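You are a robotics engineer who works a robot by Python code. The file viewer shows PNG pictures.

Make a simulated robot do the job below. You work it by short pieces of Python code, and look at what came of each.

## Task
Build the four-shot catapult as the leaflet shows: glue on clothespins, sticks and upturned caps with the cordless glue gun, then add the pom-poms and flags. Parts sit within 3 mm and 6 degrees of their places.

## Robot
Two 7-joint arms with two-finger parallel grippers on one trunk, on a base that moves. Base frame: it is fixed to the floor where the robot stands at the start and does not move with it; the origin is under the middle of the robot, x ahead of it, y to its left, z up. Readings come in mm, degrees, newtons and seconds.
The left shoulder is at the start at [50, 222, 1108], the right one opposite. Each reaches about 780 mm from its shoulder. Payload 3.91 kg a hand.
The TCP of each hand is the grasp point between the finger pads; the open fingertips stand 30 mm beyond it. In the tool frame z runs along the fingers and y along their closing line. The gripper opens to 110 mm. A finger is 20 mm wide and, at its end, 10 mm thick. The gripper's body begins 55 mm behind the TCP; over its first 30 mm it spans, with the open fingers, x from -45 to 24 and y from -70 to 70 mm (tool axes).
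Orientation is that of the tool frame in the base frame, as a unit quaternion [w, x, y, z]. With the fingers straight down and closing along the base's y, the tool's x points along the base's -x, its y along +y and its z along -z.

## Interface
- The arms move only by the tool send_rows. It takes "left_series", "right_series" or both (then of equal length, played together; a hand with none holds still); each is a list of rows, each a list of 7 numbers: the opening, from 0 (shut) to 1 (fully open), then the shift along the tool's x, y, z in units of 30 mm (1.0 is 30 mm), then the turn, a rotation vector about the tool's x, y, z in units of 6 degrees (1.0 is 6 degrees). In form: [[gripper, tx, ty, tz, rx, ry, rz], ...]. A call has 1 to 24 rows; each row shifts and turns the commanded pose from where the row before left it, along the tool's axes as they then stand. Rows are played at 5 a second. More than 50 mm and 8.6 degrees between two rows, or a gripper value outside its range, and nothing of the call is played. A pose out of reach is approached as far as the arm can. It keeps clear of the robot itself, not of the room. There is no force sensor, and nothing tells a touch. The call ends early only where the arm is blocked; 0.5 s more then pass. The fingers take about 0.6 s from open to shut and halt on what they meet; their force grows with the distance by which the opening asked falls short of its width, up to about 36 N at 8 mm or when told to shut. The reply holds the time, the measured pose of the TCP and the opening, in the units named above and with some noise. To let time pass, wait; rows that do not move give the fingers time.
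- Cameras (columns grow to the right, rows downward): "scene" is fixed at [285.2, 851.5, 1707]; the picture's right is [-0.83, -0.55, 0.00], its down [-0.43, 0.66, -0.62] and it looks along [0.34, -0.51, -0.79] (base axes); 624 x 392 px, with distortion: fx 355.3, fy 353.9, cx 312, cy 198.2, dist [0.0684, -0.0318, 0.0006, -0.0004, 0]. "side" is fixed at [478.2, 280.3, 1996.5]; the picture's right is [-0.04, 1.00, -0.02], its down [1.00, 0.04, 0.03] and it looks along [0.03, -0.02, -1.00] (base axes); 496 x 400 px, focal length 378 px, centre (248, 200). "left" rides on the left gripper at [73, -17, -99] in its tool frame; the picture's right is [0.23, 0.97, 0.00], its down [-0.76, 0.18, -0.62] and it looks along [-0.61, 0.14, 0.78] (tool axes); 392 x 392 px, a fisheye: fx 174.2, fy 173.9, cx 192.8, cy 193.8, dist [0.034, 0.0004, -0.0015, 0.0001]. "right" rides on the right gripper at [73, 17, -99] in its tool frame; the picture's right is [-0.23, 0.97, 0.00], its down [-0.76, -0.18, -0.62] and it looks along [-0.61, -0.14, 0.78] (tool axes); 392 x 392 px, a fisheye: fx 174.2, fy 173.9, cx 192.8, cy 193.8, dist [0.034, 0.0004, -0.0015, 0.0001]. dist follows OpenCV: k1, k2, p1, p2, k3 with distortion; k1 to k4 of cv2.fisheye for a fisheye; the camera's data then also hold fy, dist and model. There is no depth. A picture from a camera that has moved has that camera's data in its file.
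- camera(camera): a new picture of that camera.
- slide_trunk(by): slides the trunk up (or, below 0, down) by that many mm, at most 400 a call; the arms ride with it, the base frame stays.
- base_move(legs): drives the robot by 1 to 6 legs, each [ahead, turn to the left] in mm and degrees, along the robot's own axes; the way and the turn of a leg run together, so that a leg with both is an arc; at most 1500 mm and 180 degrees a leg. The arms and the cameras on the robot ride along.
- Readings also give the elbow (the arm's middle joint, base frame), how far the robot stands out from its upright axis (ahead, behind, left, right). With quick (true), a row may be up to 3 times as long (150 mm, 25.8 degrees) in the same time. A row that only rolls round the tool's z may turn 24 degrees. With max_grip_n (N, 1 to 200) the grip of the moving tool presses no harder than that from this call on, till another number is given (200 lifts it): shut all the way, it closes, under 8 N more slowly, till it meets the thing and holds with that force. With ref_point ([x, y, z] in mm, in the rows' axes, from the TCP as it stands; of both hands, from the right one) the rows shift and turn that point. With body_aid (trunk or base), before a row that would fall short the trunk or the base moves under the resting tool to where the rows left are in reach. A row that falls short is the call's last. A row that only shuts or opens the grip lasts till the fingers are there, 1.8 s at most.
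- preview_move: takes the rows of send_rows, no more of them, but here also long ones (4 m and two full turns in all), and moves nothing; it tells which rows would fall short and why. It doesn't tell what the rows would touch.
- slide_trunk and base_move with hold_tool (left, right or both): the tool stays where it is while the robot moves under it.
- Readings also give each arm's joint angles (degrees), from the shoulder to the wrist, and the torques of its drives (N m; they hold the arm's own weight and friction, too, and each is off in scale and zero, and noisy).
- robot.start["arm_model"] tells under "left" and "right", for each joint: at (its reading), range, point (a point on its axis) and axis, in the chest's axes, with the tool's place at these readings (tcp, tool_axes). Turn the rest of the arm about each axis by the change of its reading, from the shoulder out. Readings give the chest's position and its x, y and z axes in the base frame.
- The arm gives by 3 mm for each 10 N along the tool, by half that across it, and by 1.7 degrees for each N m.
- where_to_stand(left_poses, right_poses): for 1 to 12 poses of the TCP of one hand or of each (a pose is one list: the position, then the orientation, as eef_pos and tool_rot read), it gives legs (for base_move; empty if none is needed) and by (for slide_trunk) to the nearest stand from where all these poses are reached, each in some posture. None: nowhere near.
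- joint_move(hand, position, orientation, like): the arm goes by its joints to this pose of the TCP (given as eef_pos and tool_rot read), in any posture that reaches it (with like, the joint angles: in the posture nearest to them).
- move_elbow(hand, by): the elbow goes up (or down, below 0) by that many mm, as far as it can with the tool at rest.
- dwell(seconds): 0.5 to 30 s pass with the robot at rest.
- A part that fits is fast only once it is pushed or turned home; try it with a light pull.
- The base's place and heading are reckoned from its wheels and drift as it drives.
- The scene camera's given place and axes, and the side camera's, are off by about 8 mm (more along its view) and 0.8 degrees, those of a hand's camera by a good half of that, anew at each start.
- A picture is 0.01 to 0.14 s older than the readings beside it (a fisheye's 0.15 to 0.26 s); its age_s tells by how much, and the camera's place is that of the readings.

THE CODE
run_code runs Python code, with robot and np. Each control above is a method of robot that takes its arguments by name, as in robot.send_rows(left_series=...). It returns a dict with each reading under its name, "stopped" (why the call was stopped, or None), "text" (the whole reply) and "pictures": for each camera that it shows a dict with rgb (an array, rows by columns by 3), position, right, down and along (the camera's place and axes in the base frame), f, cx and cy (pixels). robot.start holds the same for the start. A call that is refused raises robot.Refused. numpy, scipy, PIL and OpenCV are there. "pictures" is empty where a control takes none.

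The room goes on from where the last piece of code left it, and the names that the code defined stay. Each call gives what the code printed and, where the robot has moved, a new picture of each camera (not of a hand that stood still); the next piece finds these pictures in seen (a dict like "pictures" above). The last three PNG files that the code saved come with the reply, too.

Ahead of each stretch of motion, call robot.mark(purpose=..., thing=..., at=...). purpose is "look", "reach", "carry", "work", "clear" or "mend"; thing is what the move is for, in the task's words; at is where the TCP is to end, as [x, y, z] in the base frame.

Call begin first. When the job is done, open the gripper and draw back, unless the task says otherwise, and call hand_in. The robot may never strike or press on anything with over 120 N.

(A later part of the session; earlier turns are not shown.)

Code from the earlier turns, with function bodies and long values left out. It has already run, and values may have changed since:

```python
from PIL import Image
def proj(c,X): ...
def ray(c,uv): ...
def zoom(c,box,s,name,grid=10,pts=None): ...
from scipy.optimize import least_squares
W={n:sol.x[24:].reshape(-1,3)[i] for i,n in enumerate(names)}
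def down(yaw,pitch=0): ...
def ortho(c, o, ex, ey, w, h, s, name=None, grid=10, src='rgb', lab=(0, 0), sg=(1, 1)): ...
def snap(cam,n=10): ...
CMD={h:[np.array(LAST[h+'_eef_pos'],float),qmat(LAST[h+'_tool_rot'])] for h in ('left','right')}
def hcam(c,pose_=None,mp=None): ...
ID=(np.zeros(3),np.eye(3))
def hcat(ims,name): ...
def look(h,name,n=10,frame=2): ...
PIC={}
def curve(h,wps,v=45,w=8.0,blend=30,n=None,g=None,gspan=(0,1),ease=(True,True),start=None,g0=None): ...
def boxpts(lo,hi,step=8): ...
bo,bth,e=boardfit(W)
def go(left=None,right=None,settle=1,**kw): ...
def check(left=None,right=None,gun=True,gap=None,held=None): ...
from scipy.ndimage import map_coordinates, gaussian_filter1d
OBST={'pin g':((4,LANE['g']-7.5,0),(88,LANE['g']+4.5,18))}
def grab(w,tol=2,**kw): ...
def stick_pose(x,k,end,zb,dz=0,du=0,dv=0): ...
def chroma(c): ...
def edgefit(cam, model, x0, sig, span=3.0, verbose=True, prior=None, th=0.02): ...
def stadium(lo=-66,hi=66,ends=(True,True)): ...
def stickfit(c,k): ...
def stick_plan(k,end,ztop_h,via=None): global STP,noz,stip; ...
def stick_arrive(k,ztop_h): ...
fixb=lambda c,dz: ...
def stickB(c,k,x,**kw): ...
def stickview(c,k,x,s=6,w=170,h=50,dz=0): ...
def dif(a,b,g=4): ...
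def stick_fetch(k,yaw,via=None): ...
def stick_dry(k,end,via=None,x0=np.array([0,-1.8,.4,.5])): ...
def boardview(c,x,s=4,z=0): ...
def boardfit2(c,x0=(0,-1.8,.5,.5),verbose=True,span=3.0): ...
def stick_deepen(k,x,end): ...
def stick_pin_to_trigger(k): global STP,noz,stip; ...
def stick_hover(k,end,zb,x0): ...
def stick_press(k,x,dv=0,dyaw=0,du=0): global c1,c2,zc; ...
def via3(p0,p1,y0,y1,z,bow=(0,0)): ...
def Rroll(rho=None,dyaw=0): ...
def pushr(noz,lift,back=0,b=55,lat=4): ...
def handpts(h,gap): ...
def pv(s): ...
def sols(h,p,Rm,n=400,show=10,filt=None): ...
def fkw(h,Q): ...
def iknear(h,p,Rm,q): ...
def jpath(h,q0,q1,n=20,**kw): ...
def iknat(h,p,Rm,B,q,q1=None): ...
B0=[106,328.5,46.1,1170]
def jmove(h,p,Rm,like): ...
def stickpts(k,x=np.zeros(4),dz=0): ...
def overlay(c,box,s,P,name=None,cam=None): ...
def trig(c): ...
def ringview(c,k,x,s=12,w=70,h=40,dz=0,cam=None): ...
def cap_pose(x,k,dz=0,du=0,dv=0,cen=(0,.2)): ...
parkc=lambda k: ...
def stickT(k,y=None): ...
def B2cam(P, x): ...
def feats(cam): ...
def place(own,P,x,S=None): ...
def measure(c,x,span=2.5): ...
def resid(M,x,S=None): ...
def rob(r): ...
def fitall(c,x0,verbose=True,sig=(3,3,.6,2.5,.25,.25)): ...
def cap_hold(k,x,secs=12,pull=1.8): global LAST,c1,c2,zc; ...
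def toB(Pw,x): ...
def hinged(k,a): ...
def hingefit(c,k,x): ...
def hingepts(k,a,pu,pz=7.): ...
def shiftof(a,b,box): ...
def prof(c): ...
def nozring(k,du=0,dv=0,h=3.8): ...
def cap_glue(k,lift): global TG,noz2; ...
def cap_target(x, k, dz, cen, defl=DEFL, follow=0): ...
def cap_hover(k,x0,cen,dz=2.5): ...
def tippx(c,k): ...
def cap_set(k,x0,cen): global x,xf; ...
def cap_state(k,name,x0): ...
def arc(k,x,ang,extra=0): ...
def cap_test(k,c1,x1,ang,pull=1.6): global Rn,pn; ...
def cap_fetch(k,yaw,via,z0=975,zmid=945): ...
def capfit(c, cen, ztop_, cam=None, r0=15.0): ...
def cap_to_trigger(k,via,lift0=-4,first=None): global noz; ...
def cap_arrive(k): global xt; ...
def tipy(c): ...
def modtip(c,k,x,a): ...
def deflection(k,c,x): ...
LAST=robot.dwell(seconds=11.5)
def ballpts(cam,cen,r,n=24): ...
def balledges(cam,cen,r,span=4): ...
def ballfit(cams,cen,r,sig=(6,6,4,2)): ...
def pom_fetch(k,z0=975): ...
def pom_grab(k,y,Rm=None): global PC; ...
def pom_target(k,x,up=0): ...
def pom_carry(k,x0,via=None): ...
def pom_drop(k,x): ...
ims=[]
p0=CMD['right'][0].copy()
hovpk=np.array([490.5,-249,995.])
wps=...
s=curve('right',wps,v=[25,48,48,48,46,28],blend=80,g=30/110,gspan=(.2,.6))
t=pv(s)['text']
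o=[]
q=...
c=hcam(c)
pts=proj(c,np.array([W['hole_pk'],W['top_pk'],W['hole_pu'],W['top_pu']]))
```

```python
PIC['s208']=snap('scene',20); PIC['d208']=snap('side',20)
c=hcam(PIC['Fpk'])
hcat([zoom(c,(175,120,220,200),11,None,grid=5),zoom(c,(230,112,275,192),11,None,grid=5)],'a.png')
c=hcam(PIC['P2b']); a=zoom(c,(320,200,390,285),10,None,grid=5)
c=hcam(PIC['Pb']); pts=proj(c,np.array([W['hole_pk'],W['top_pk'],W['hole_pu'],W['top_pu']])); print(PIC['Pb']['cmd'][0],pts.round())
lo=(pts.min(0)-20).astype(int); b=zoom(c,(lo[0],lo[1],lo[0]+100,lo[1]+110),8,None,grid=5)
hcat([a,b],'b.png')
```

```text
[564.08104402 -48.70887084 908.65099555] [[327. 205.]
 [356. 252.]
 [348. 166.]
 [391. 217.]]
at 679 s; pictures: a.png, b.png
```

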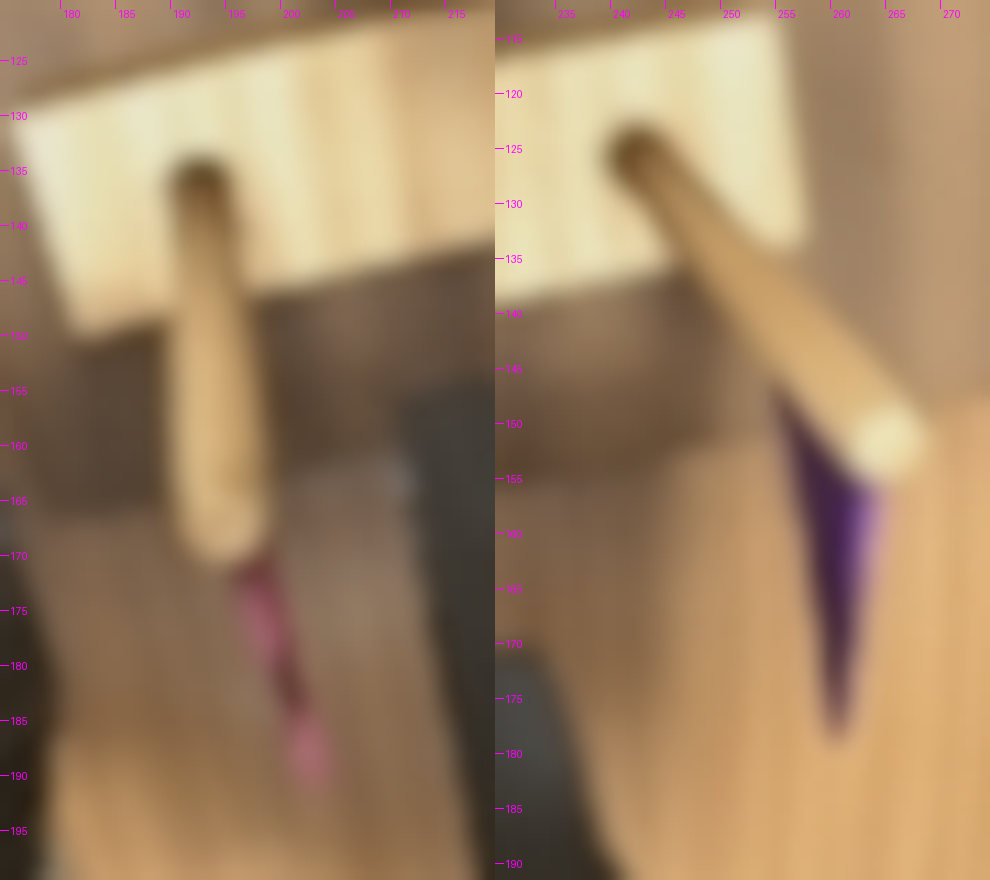

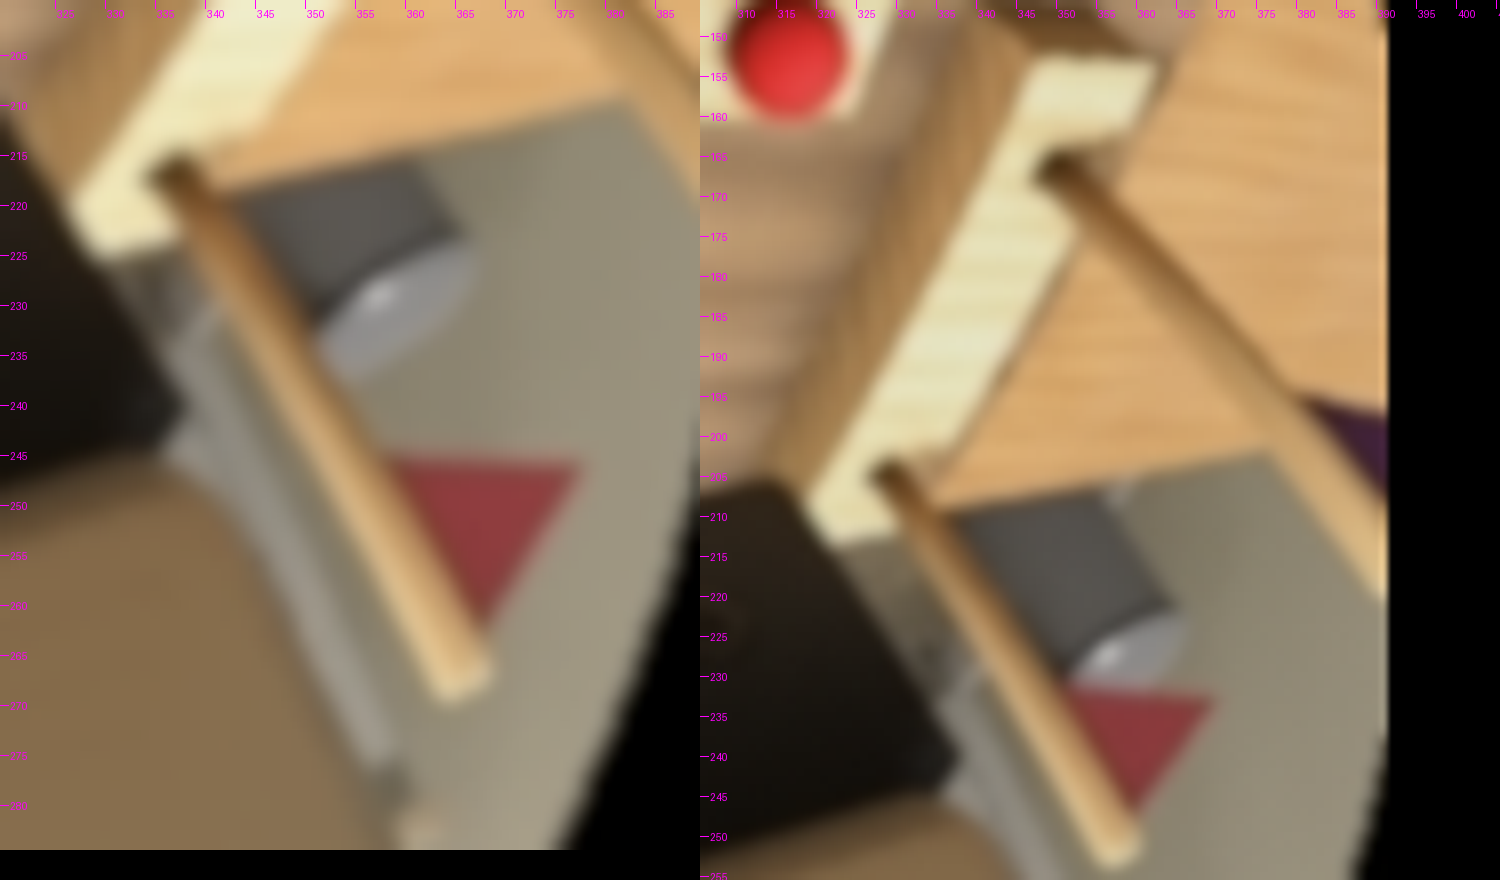

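```python
def tri2(obs):
    cams=[hcam(PIC[n]) for n,_ in obs]; uv=np.array([u for _,u in obs],float)
    f=lambda X:np.concatenate([proj(c,X[None])[0]-u for c,u in zip(cams,uv)])
    r=least_squares(f,np.array([520,-250,910.])); return r.x.round(1),r.fun.round(1)
print('pk top',tri2([('Fpk',(194.6,167.0)),('P2b',(365.8,267.3)),('Pb',(357.7,251.5))]))
print('pk hole',tri2([('Fpk',(192.6,136.7)),('P2b',(336.5,216.8)),('Pb',(328.7,204.5))]))
print('pk tip',tri2([('Fpk',(203.7,192.5)),('P2b',(378.7,245.7)),('Pb',(370.5,232.8))]))
print('pu hole',tri2([('Fpk',(242.4,125.7)),('Pb',(349.5,166.3))]))
c=hcam(PIC['P2y']); a=zoom(c,(290,170,385,275),8,None,grid=5)
c=hcam(PIC['Pg']); b=zoom(c,(310,150,392,240),9,None,grid=5)
hcat([a,b],'a.png')
```

```text
pk top (array([ 489.6, -252.7,  950.7]), array([ 0. ,  0. , -0.1,  0.1,  0. , -0.1]))
pk hole (array([ 488.6, -247.8,  868.5]), array([ 0.4,  0.2, -0.2,  0. , -0.3,  0.2]))
pk tip (array([ 492.3, -298.3,  930.8]), array([ 0.3,  0.2, -0.3,  0.3, -0.2, -0.3]))
pu hole (array([ 558.2, -243.7,  867.3]), array([ 0.4,  0.3, -0.5,  0.2]))
at 679 s; pictures: a.png
```

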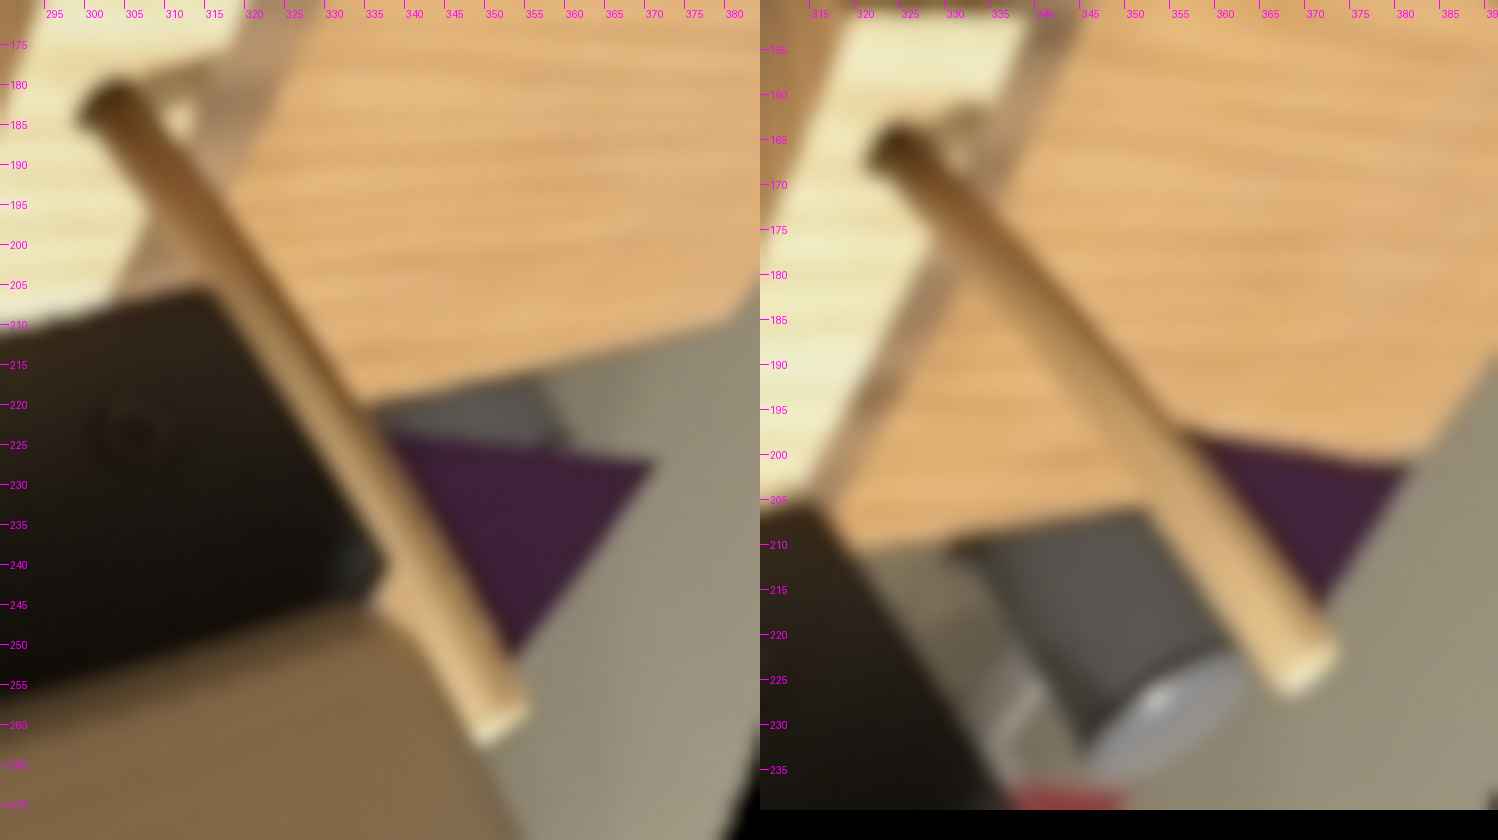

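```python
FL={}
FL['pk']=[tri2(o)[0] for o in ([('Fpk',(192.6,136.7)),('P2b',(336.5,216.8)),('Pb',(328.7,204.5))],[('Fpk',(194.6,167.0)),('P2b',(365.8,267.3)),('Pb',(357.7,251.5))],[('Fpk',(203.7,192.5)),('P2b',(378.7,245.7)),('Pb',(370.5,232.8))])]
obs=([('Fpk',(242.4,125.7)),('Pb',(349.5,166.3)),('P2y',(303,182.8)),('Pg',(324.5,166.2))],[('Fpk',(265.0,151.8)),('P2y',(352.5,260.2)),('Pg',(370.6,223.9))],[('Fpk',(260.6,181)),('P2y',(372.5,227)),('Pg',(382.7,201))])
for o in obs: print(tri2(o))
FL['pu']=[tri2(o)[0] for o in obs]
for k,(h,t,e) in FL.items():
    ax=(t-h)/np.linalg.norm(t-h); d=e-t; al=d@ax; d=d-al*ax
    print(k,'lean x %.1f y %.1f'%(np.degrees(ax[0]),np.degrees(ax[1])),'pennant dir %.1f len %.1f below top %.1f'%(np.degrees(np.arctan2(d[1],d[0])),np.linalg.norm(d),-al))
# pole diameter from widths
c=hcam(PIC['Fpk'])
for k in FL:
    h,t,e=FL[k]; ax=(t-h)/np.linalg.norm(t-h); v=(t+h)/2-c['position']; n=np.cross(ax,v); n/=np.linalg.norm(n)
    im=ortho(c,t+ax*8-n*12,n,-ax,24,105,8,None,grid=4,src='f32',lab=(-12,-8)); im.save('a.png' if k=='pk' else 'b.png')
```

```text
(array([ 558.5, -244.3,  866.8]), array([ 0.6,  0.6, -0.3, -0.2, -0.3,  0.1, -0.1,  0.3]))
(array([ 559.6, -249. ,  951.3]), array([ 1.1,  1.1, -1.5, -0.2,  0.3,  0.1]))
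(array([ 562.1, -295.3,  929.7]), array([ 0.4,  0.2, -0.3, -0.4, -0. ,  0.6]))
pk lean x 0.7 y -3.4 pennant dir -86.4 len 46.8 below top 17.1
pu lean x 0.7 y -3.2 pennant dir -86.7 len 47.5 below top 19.0
at 679 s; pictures: a.png, b.png
```

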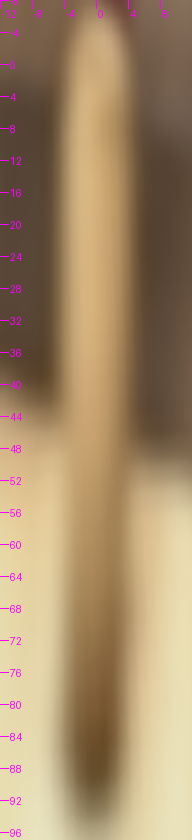

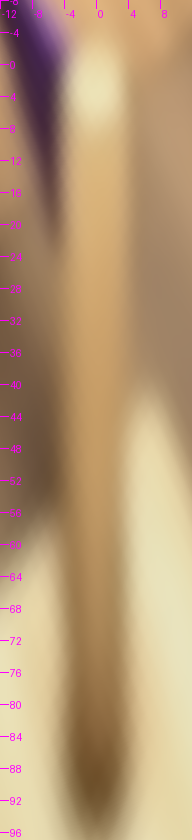

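```python
def polegrip(k,depth=12):
    h,t,e=FL[k]; ax=(t-h)/np.linalg.norm(t-h); return t-ax*depth
gp=polegrip('pk'); Rg=down(-86.5,-3.4); print(gp,Rg[:,2])
s=curve('right',[(gp,Rg)],v=22,g=20/110,gspan=(.4,1))
go(right=s,settle=2)
c=look('right','Fpk2'); c=hcam(c)
h,t,e=FL['pk']; pts=proj(c,np.array([h+(t-h)*f for f in np.linspace(0,1,6)]+[e]))
zoom(c,(150,130,250,250),8,'a.png',pts=pts)
```

```text
[ 489.45428403 -251.98599174  938.72214714] [-0.00362057  0.05919576 -0.99823983]
t=680.2
 right p=[ 488.5 -252.   938.3] err=[-1.  -0.  -0.4] rot=[-0.1 -0.   0.2] gap=20.3 q=[ 114  147  -81   67 -115  104 -131]
  tq [-12.5  -5.6   5.5   3.6]
at 680 s; pictures: scene, right, side, a.png
```

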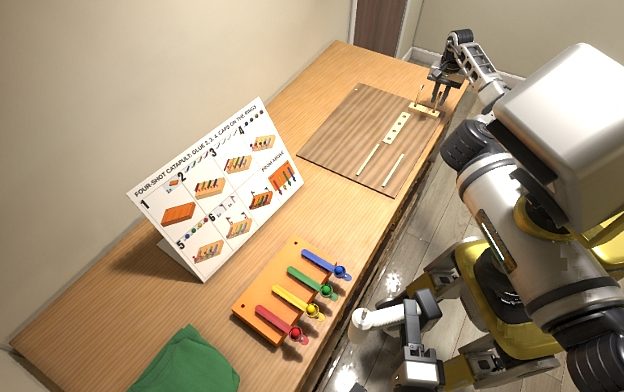

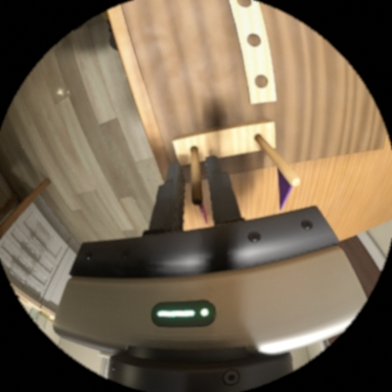

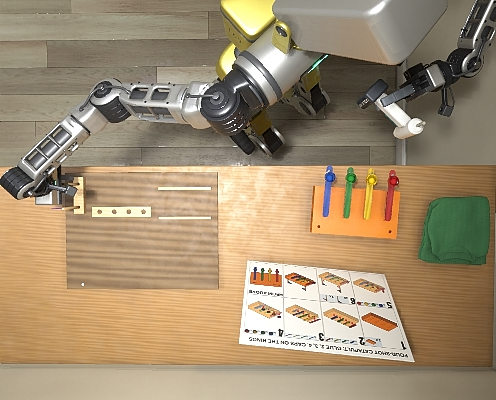

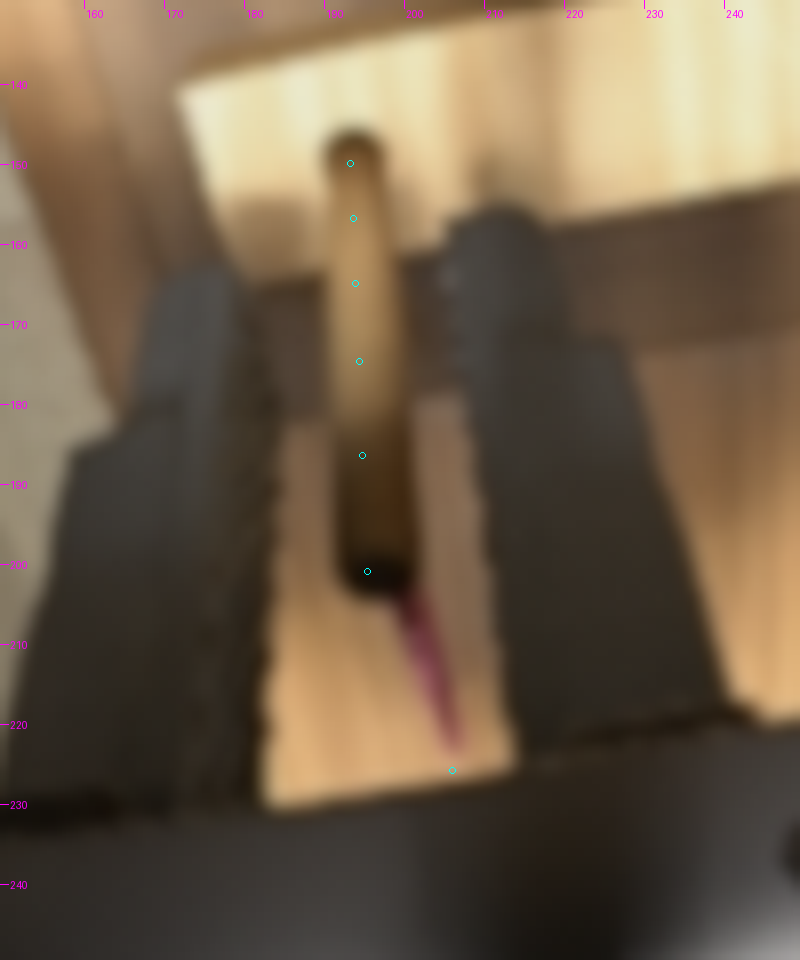

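```python
try: grab(6,3,max_grip_n=25)
except RuntimeError as e: print(e)
c=look('right','Fpk3'); c=hcam(c)
zoom(c,(150,130,250,250),8,'a.png',pts=pts)
print(LAST['left_finger_gap'])
```

```text
t=681.0
 right p=[ 488.2 -251.8  938.4] err=[-1.3  0.2 -0.3] rot=[-0.1  0.1  0.2] gap=6.9 q=[ 114  147  -81   67 -115  104 -131]
  tq [-11.8  -6.    4.9   3.8]
31.6
at 681 s; pictures: scene, right, side, a.png
```

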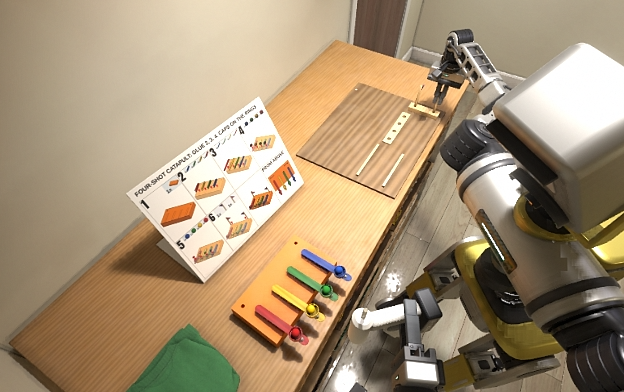

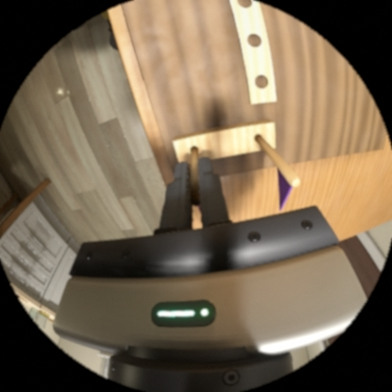

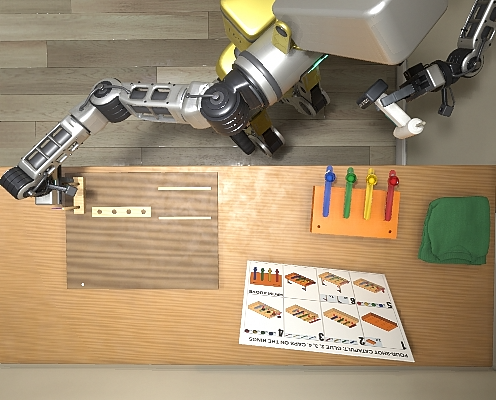

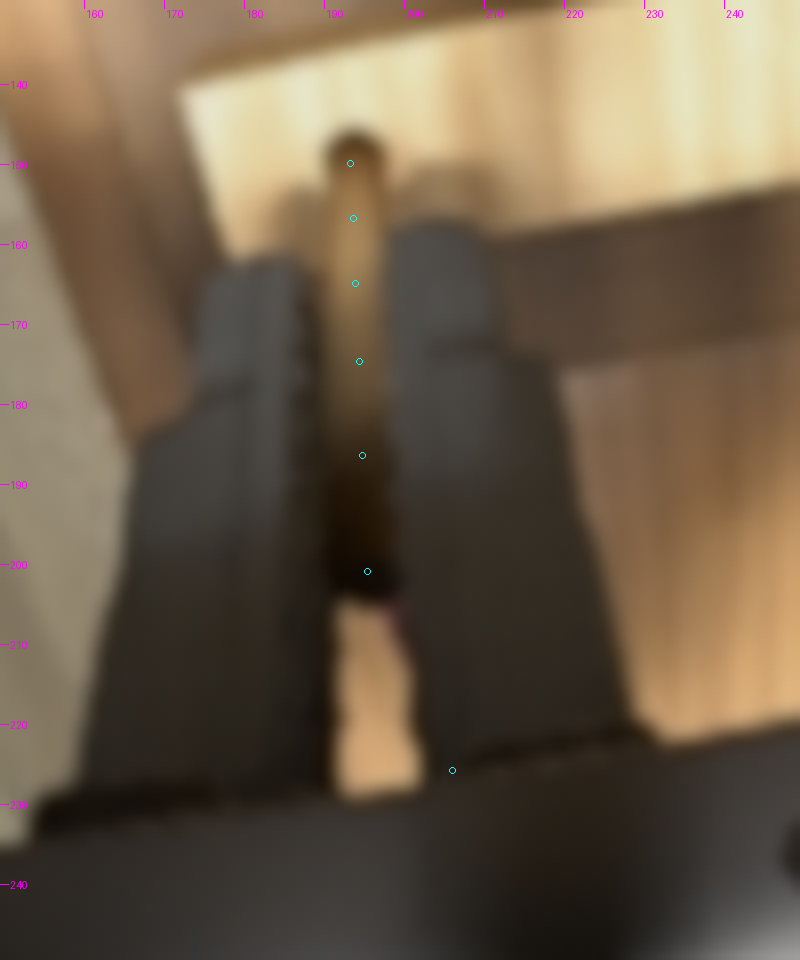

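```python
OBST.pop('flag pink')
XB=np.array([.5,-3.5,.7,.5,.2,-.3])
hL=B2cam(np.array([[120,105,0.]]),XB)[0]; hR=B2cam(np.array([[120,-105,0.]]),XB)[0]; print(hL,hR,bth)
FP=np.vstack([boxpts(np.array([-4,-4,-12]),np.array([4,4,92]),4),boxpts(np.array([-48,-1,-10]),np.array([0,1,22]),4)])
p0,R0=CMD['right']; up=-R0[:,2]
hov=hL+[0,0,90+25]
wps=[(p0+up*32,R0),(p0+up*66,R0),((565,-165,1012),down(-87,-2)),((630,20,1018),down(-88)),((615,350,1022),down(-90)),(hov+[3,-45,25],down(-90.3)),(hov,down(-90.3))]
s=curve('right',wps,v=[16,30,42,48,48,48,22],blend=45)
check(right=s[3:],held=FP,gap=7); print(pv(s)['text'][:300]); print(len(s))
print(np.array([p for p,_,_ in s[:7]]).round(1))
print(iknat('right',hov-[0,0,45],down(-90.3),B0,[90,20,-90,50,-90,90,0]))
```

```text
[572.7448332  691.43742105 878.83717004] [571.889134   481.44044381 878.10414329] -0.9345157063651152
24 rows {'r below': (26, 23), 'r pin g': (56, 18), 'r pin r': (28, 23), 'r pin y': (45, 20), 'r pin b': (61, 17), 'r stick b': (58, 17), 'r stick g': (51, 19), 'r stick y': (39, 20), 'r stick r': (27, 23), 'r flag purple': (30, 1)}
every row is in reach
27
[[ 489.5 -252.5  946.6]
 [ 489.5 -253.4  962.2]
 [ 489.6 -254.7  984.2]
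 [ 497.8 -246.2 1005.3]
 [ 523.9 -214.6 1008. ]
 [ 549.3 -182.5 1010.5]
 [ 570.7 -145.2 1012.5]]
(array([ 90,   8, -98,  47, -84,  84,  -6]), 0.0)
at 681 s; pictures: scene, side
```

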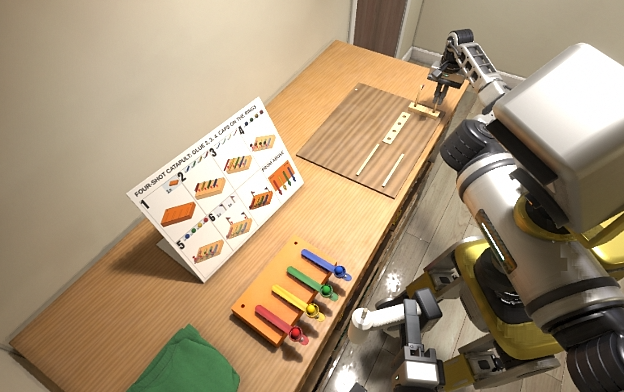

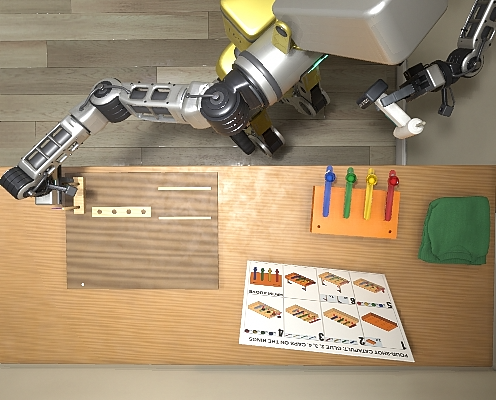

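```python
robot.mark(purpose='carry',thing='pink flag',at=[572,691,950])
go(right=curve('right',[(p0+up*46,R0)],v=16),settle=1)
c=look('right','Fpk4'); c=hcam(c)
zoom(c,(150,115,280,235),7,'a.png')
```

```text
t=682.2
 right p=[ 487.7 -253.9  983.9] err=[-1.9  0.8 -0.7] rot=[-0.1 -0.   0.2] gap=6.9 q=[ 108  145  -76   67 -111  108 -130]
  tq [-12.4  -4.4   5.2   3.6]
at 682 s; pictures: scene, right, side, a.png
```

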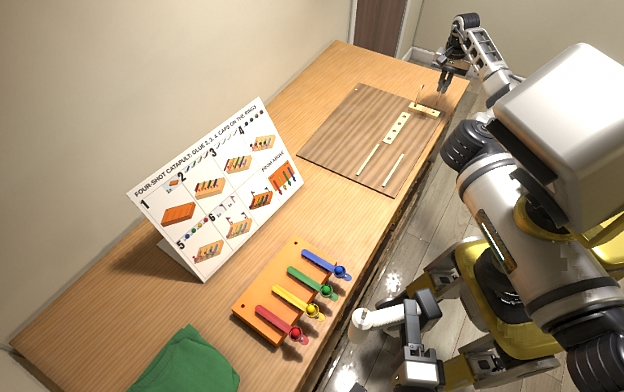

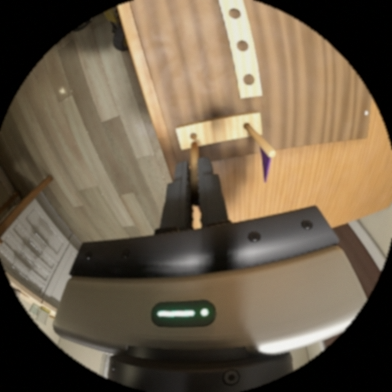

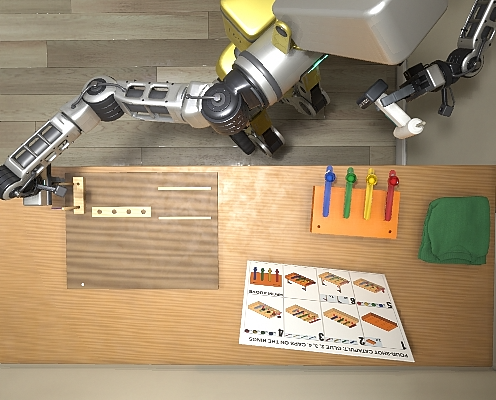

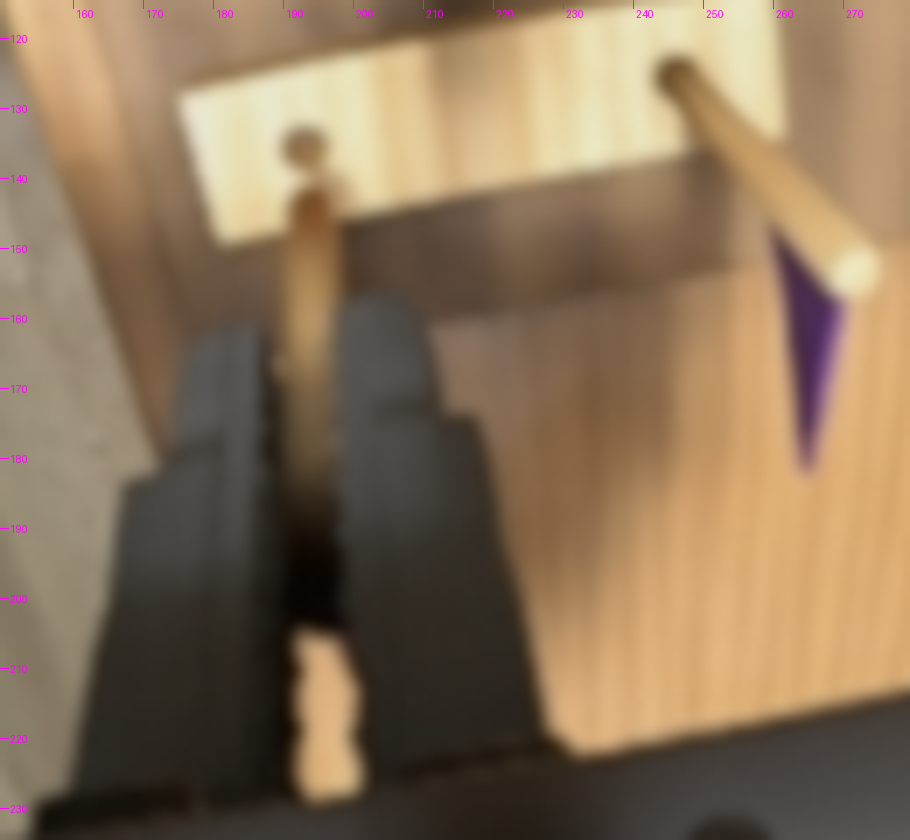

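```python
ci=hcam(PIC['Fpk4'],ID)
for z in (80,84,88,92): print(z,proj(ci,np.array([[0,0,z],[3.6,0,z],[4.6,0,z]],float)).round(1).tolist())
wps=[(p0+up*70,R0),((565,-165,1012),down(-87,-2)),((630,20,1018),down(-88)),((615,350,1022),down(-90)),(hov+[3,-45,25],down(-90.3)),(hov,down(-90.3))]
s=curve('right',wps,v=[30,44,48,48,48,24],blend=45)
check(right=s,held=FP,gap=7); t=pv(s)['text']; print(t[:200],len(s)); assert t.startswith('every row')
go(right=s,settle=2)
c=look('right','Hpk',n=16); c=hcam(c)
pts=proj(c,np.array([hL])); print(pts)
zoom(c,(150,100,250,200),9,'a.png',pts=pts)
```

```text
80 [[193.8, 146.4], [193.1, 143.5], [192.9, 142.7]]
84 [[193.8, 145.0], [193.0, 142.1], [192.8, 141.3]]
88 [[193.7, 143.7], [193.0, 140.9], [192.8, 140.1]]
92 [[193.7, 142.4], [193.0, 139.6], [192.8, 138.8]]
24 rows {'r below': (26, 23), 'r pin g': (54, 19), 'r pin r': (28, 23), 'r pin y': (46, 20), 'r pin b': (63, 17), 'r stick b': (58, 18), 'r stick g': (48, 19), 'r stick y': (40, 20), 'r stick r': (27, 23), 'r flag purple': (33, 2)}
every row is in reach 24
t=687.9
 right p=[571.7 692.5 991.3] err=[-1.   1.1 -2.5] rot=[-0.2  0.  -0.2] gap=6.9 q=[ 90   8 -86  46 -93  93  -5]
  tq [22.6  0.7  4.8  1.5]
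[[193.5059529  135.83418426]]
at 688 s; pictures: scene, right, side, a.png
```

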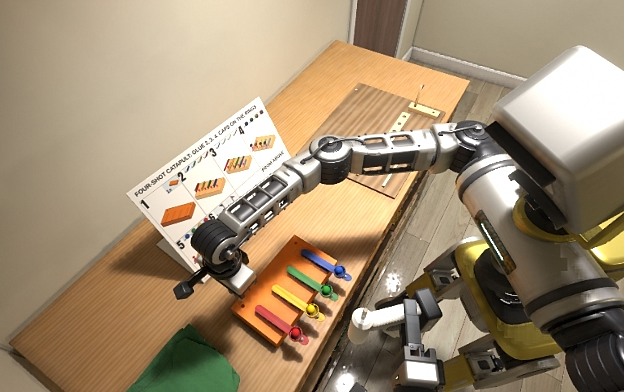

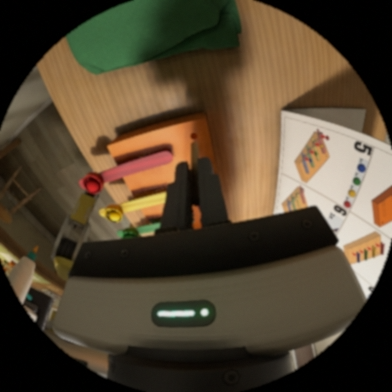

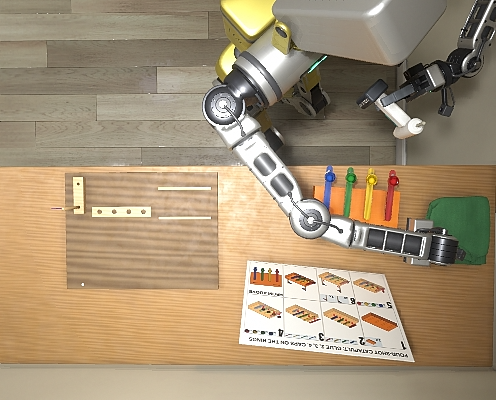

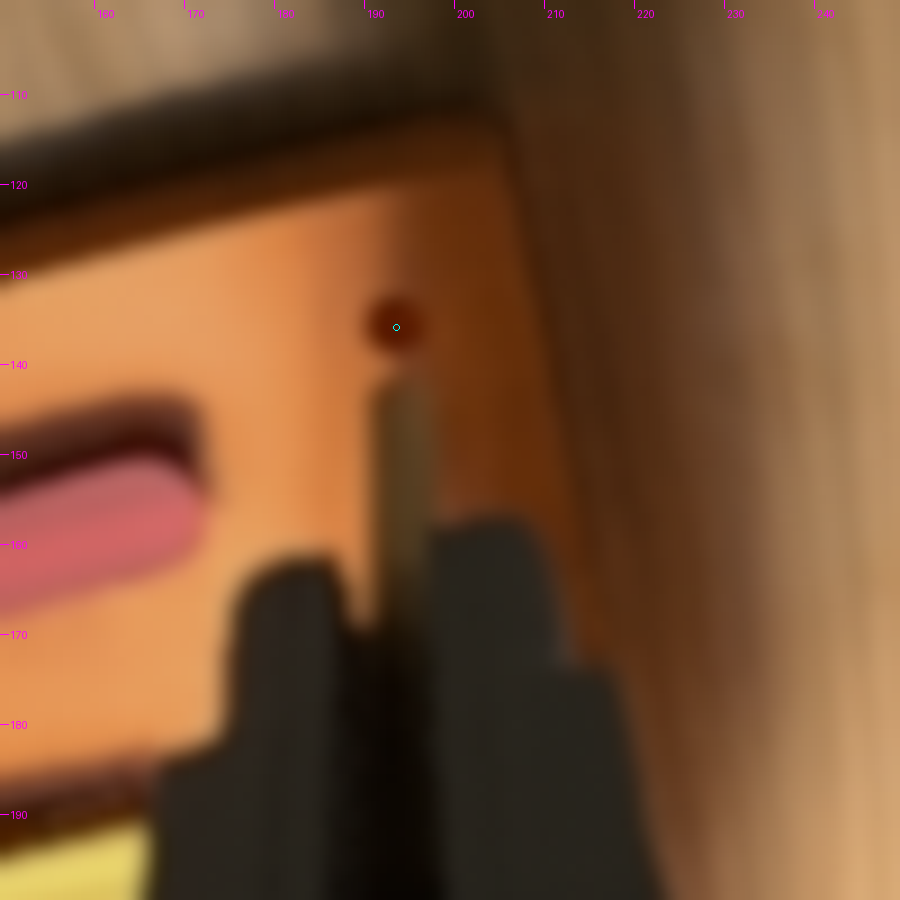

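```python
c=PIC['Hpk']
ms=[robot.camera(camera='right') for i in range(12)]
print([k for k in ms[0].keys()][:40])
try: print(np.mean([m['right_eef_pos'] for m in ms],0)-CMD['right'][0],np.std([m['right_eef_pos'] for m in ms],0))
except Exception as e: print(e)
x=fitall(c,XB); x=fitall(c,x); x2=boardfit2(c,x[:4])
for xx in (x,np.r_[x2,0,0]):
    h=B2cam(np.array([[120,105,0.]]),xx); print(h.round(2),proj(hcam(c),h).round(2))
def enh(c,box,s,name=None,lo=None,hi=None,pts=None,grid=2):
    x0,y0,x1,y1=box; a=np.sqrt(c['f32']); sub=a[y0:y1,x0:x1]; lo=sub.min((0,1)); hi=sub.max((0,1))
    return zoom(np.clip((a-lo)/(hi-lo)*255,0,255).astype(np.uint8),box,s,name,grid=grid,pts=pts)
hcat([enh(c,(182,126,206,160),24),enh(PIC['Fpk4'],(182,126,206,160),24)],'a.png')
```

```text
['stopped', 'text', 'taken', 'pictures']
'right_eef_pos'
fit [ 0.55 -3.74  0.86  0.95  0.4   0.21] n 122 med px 0.27
fit [ 0.57 -3.74  0.87  1.1   0.34  0.19] n 123 med px 0.30
board2: du 0.2 dv -2.5 dth 0.64 dz 0.9 n 92 holes [16, 0] med px 0.16
[[572.5  691.42 879.08]] [[193.32 135.95]]
[[572.55 692.33 878.52]] [[193.19 135.16]]
at 688 s; pictures: a.png
```

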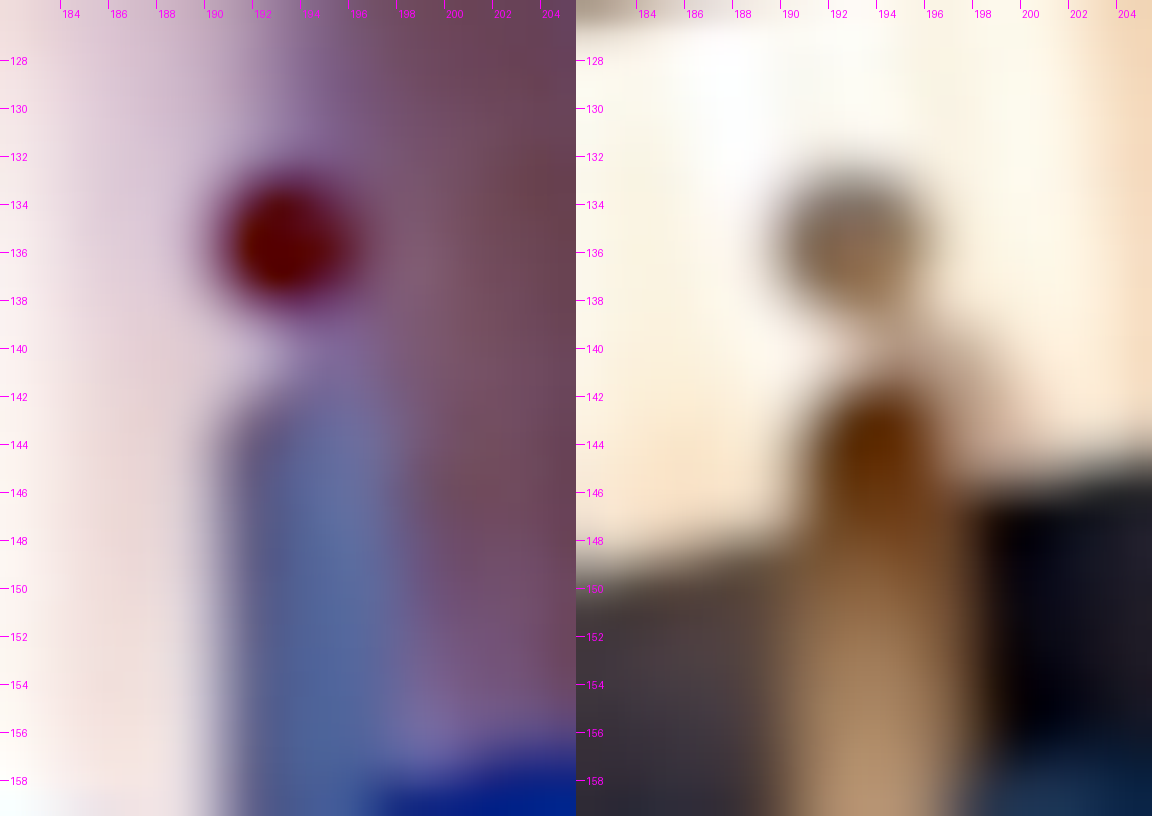

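```python
from scipy.ndimage import gaussian_filter
def tipfit(c,box,hz,h0,t0,L=88.,gam=2.2,free=(0,1,2,3,4,5,6),name=None,rh=4.2,rp=3.8,sig=1.0):
    ci=hcam(c,ID); x0,y0,x1,y1=box; ss=5; pad=4
    u,v=np.meshgrid(np.arange((x0-pad)*ss,(x1+pad)*ss)/ss-.4,np.arange((y0-pad)*ss,(y1+pad)*ss)/ss-.4)
    D=ray(ci,np.c_[u.ravel(),v.ravel()]); o=ci['position']; D=D/D[:,2:]
    img=(c['f32'][y0:y1,x0:x1]/255)**gam; wt=1/(img**(1-1/gam)*gam+.02)
    U=(u-u.mean())/10; V=(v-v.mean())/10
    def dn(a,s): return gaussian_filter(a.reshape(u.shape[0]//ss,ss,-1,ss).mean((1,3)),s,mode='nearest')[pad:-pad,pad:-pad].ravel()
    def f(y,ret=False):
        p=P0.copy(); p[list(free)]=y
        H=o[:2]+D[:,:2]*(hz-o[2]); mh=np.clip((p[2]-np.linalg.norm(H-p[:2],axis=1))/.3+.5,0,1).reshape(u.shape)
        w=p[3:5]-o[:2]; t=np.clip((D[:,:2]@w)/(D[:,:2]**2).sum(1),0,L-o[2]); mp=np.clip((p[5]-np.linalg.norm(D[:,:2]*t[:,None]-w,axis=1))/.3+.5,0,1).reshape(u.shape)
        mh=mh*(1-mp); bg=1-mh-mp
        A=np.stack([dn(a,p[6]) for a in [bg,bg*U,bg*U*U,bg*U**3,bg*U**4,bg*V,bg*U*V,bg*V*V,mh,mh*U,mp,mp*U,mp*V,mp*U*U]],1); res=[];M=[]
        for j in range(3):
            w_=wt[...,j].ravel(); k=np.linalg.lstsq(A*w_[:,None],img[...,j].ravel()*w_,rcond=None)[0]; M.append(A@k); res.append((A@k-img[...,j].ravel())*w_*255)
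        return np.stack(M,-1).reshape(img.shape) if ret else np.concatenate(res)
    P0=np.r_[h0,rh,t0,rp,sig].astype(float); r=least_squares(f,P0[list(free)],diff_step=None,x_scale=1,method='trf',jac='3-point'); p=P0.copy(); p[list(free)]=r.x
    print('hole',p[:2].round(2),'r %.2f'%p[2],'tip',p[3:5].round(2),'r %.2f'%p[5],'blur %.2f rms %.1f'%(p[6],np.sqrt(np.mean(r.fun**2))),'px',proj(ci,np.array([[p[0],p[1],hz],[p[3],p[4],L]])).round(2).tolist())
    if name:
        M=np.clip(f(r.x,True),0,1)**(1/gam)*255; a=np.hstack([c['f32'][y0:y1,x0:x1],M]); Image.fromarray(np.clip(a,0,255).astype(np.uint8)).resize((a.shape[1]*20,a.shape[0]*20),Image.NEAREST).save(name)
    return p
for gam in (2.2,1):
    pA=tipfit(PIC['Hpk'],(186,129,202,153),115.,(0,0),(0,0),gam=gam,name='a.png')
    pB=tipfit(PIC['Fpk4'],(186,130,201,146),116.,(0,0),(0,0),gam=gam,name='b.png')
```

```text
hole [ 0.39 -0.07] r 4.76 tip [-1.36  0.26] r 4.35 blur 0.85 rms 2.2 px [[193.38, 135.57], [194.22, 144.68]]
hole [-0.12 -0.49] r 4.84 tip [-2.61  3.03] r 7.60 blur 1.03 rms 4.1 px [[193.15, 135.74], [196.8, 145.14]]
hole [0.39 0.06] r 4.32 tip [-1.4  0.6] r 4.22 blur 0.94 rms 2.1 px [[193.48, 135.55], [194.52, 144.64]]
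hole [-0.17 -0.37] r 4.50 tip [-2.98  4.34] r 8.15 blur 1.10 rms 3.6 px [[193.25, 135.75], [197.97, 145.19]]
at 688 s; pictures: a.png, b.png
```

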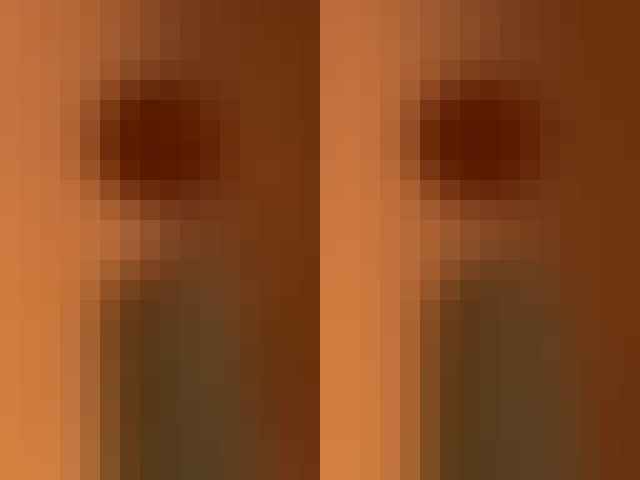

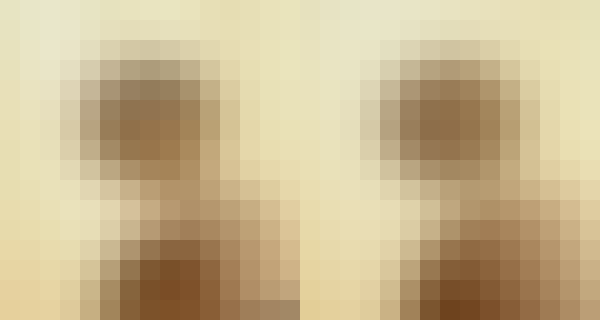

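```python
pA=tipfit(PIC['Hpk'],(186,129,202,153),115.,(0,0),(0,0),L=86.2,gam=1.5,rp=4.0,free=(0,1,2,3,4,6))
p1,R1=CMD['right'][0].copy(),CMD['right'][1].copy()
d=np.r_[pA[:2]-pA[3:5],115-86.2]; print(d)
go(right=curve('right',[(p1+R1@(d-[0,0,4.5]),R1)],v=12),settle=2)
c=look('right','Hpk2',n=16)
x=fitall(c,x); x2b=boardfit2(c,x2)
hcat([enh(PIC['Hpk'],(182,126,206,160),24),enh(c,(182,126,206,160),24)],'a.png')
```

```text
hole [0.37 0.04] r 4.58 tip [-0.47  0.56] r 4.00 blur 0.82 rms 2.2 px [[193.47, 135.57], [194.32, 144.52]]
[ 0.83931148 -0.51707063 28.8       ]
t=689.2
 right p=[570.3 692.9 966.8] err=[-1.9  0.6 -2.7] rot=[-0.1  0.1 -0.2] gap=6.9 q=[ 88   8 -87  46 -94  91  -5]
  tq [22.1  0.5  4.6  1.2]
fit [ 0.96 -5.28  1.41 -0.38  0.2  -0.02] n 102 med px 0.25
board2: du 0.0 dv -2.8 dth 0.71 dz 1.8 n 89 holes [16, 0] med px 0.20
at 689 s; pictures: scene, right, side, a.png
```

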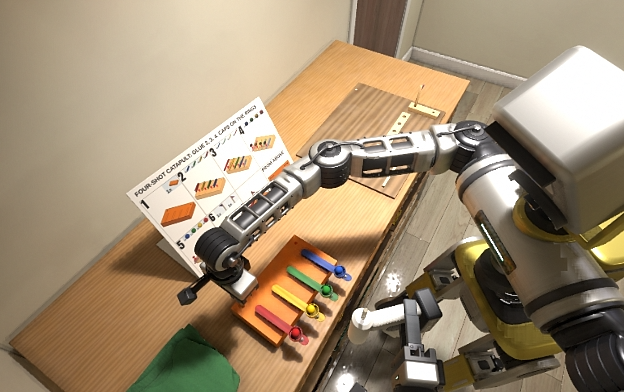

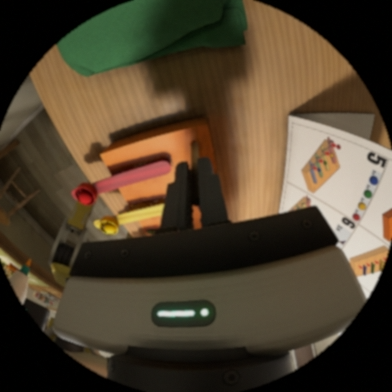

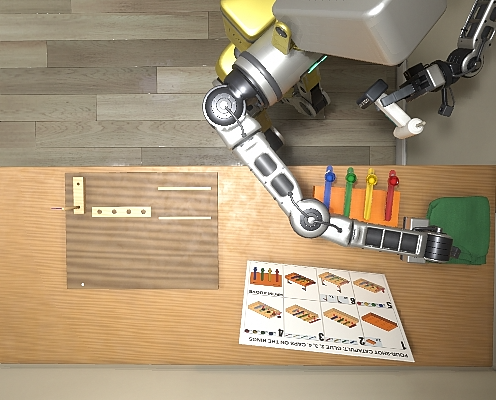

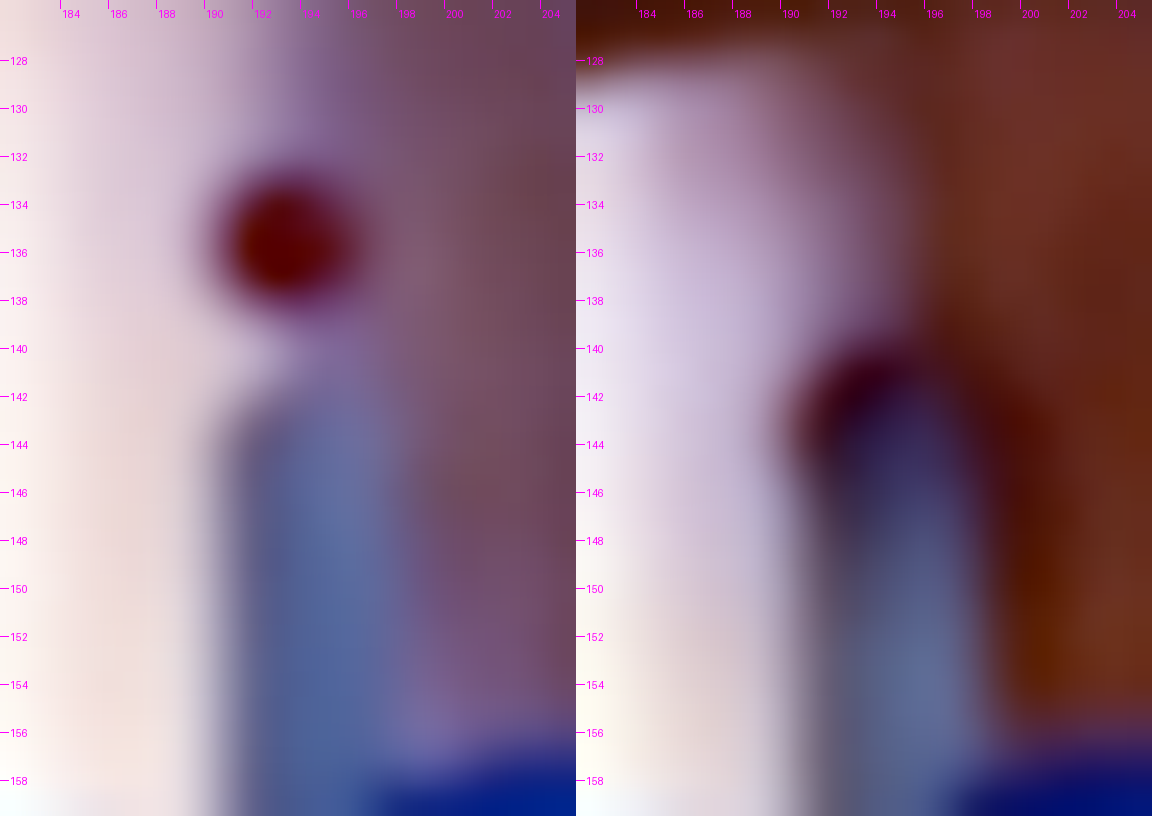

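```python
for gam in (1,1.5,2.2):
    pB=tipfit(PIC['Hpk2'],(186,135,197,153),90.7,(0,0),pA[3:5],L=86.2,gam=gam,rp=4.0,rh=4.55,free=(0,1,6),name='a.png')
# track the camera's shift from the texture of the sideboard top and the board edges
def track(c0,c1,z,boxes,d0,verbose=True):
    a=hcam(c0); b=hcam(c1); P=[]
    for (xa,ya,xb,yb),zz in zip(boxes,z):
        X,Y=np.meshgrid(np.arange(xa,xb,1.),np.arange(ya,yb,1.)); P.append(np.c_[X.ravel(),Y.ravel(),np.full(X.size,zz)])
    def hp(c,Q,shape):
        uv=proj(c,Q); I=np.stack([map_coordinates(np.log(c['f32'][...,j]+8),[uv[:,1],uv[:,0]],order=3) for j in range(3)],-1).reshape(shape+(3,))
        return (gaussian_filter(I,(1,1,0))-gaussian_filter(I,(3,3,0))).ravel()
    sh=[(len(np.arange(ya,yb,1.)),len(np.arange(xa,xb,1.))) for xa,ya,xb,yb in boxes]
    A=[hp(a,Q,s_) for Q,s_ in zip(P,sh)]
    r=least_squares(lambda y:np.concatenate([hp(b,Q+y,s_)-A_ for Q,s_,A_ in zip(P,sh,A)]),d0,loss='cauchy',f_scale=.02,diff_step=None)
    print('scene shift',r.x.round(2),'rms',np.sqrt(np.mean(r.fun**2)).round(4),np.sqrt(np.mean(np.concatenate(A)**2)).round(4)); return r.x
bx=[(445,705,545,725),(470,668,560,695),(584,660,600,700),(620,640,700,740),(470,750,540,790)]
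track(PIC['Hpk'],PIC['Hpk2'],[878.8,897,878.8,843,843],bx,[0,0,0.])
track(PIC['Hpk'],PIC['Hpk2'],[878.8,897,878.8],bx[:3],[0,0,0.])
print('expected hole in tool frame', (p1+R1@np.r_[pA[:2],115]-CMD['right'][0])@R1)
```

```text
hole [-1.02  0.16] r 4.55 tip [-0.47  0.56] r 4.00 blur 1.16 rms 1.4 px [[194.04, 143.56], [194.32, 144.52]]
hole [-0.85 -0.12] r 4.55 tip [-0.47  0.56] r 4.00 blur 1.14 rms 1.5 px [[193.77, 143.47], [194.32, 144.52]]
hole [-0.71 -0.63] r 4.55 tip [-0.47  0.56] r 4.00 blur 1.11 rms 1.6 px [[193.32, 143.46], [194.32, 144.52]]
scene shift [-0.79 -0.43 -0.43] rms 0.0294 0.0677
scene shift [-0.66 -0.39 -0.33] rms 0.051 0.118
expected hole in tool frame [-0.47078025  0.55948866 90.7       ]
at 689 s; pictures: a.png
```

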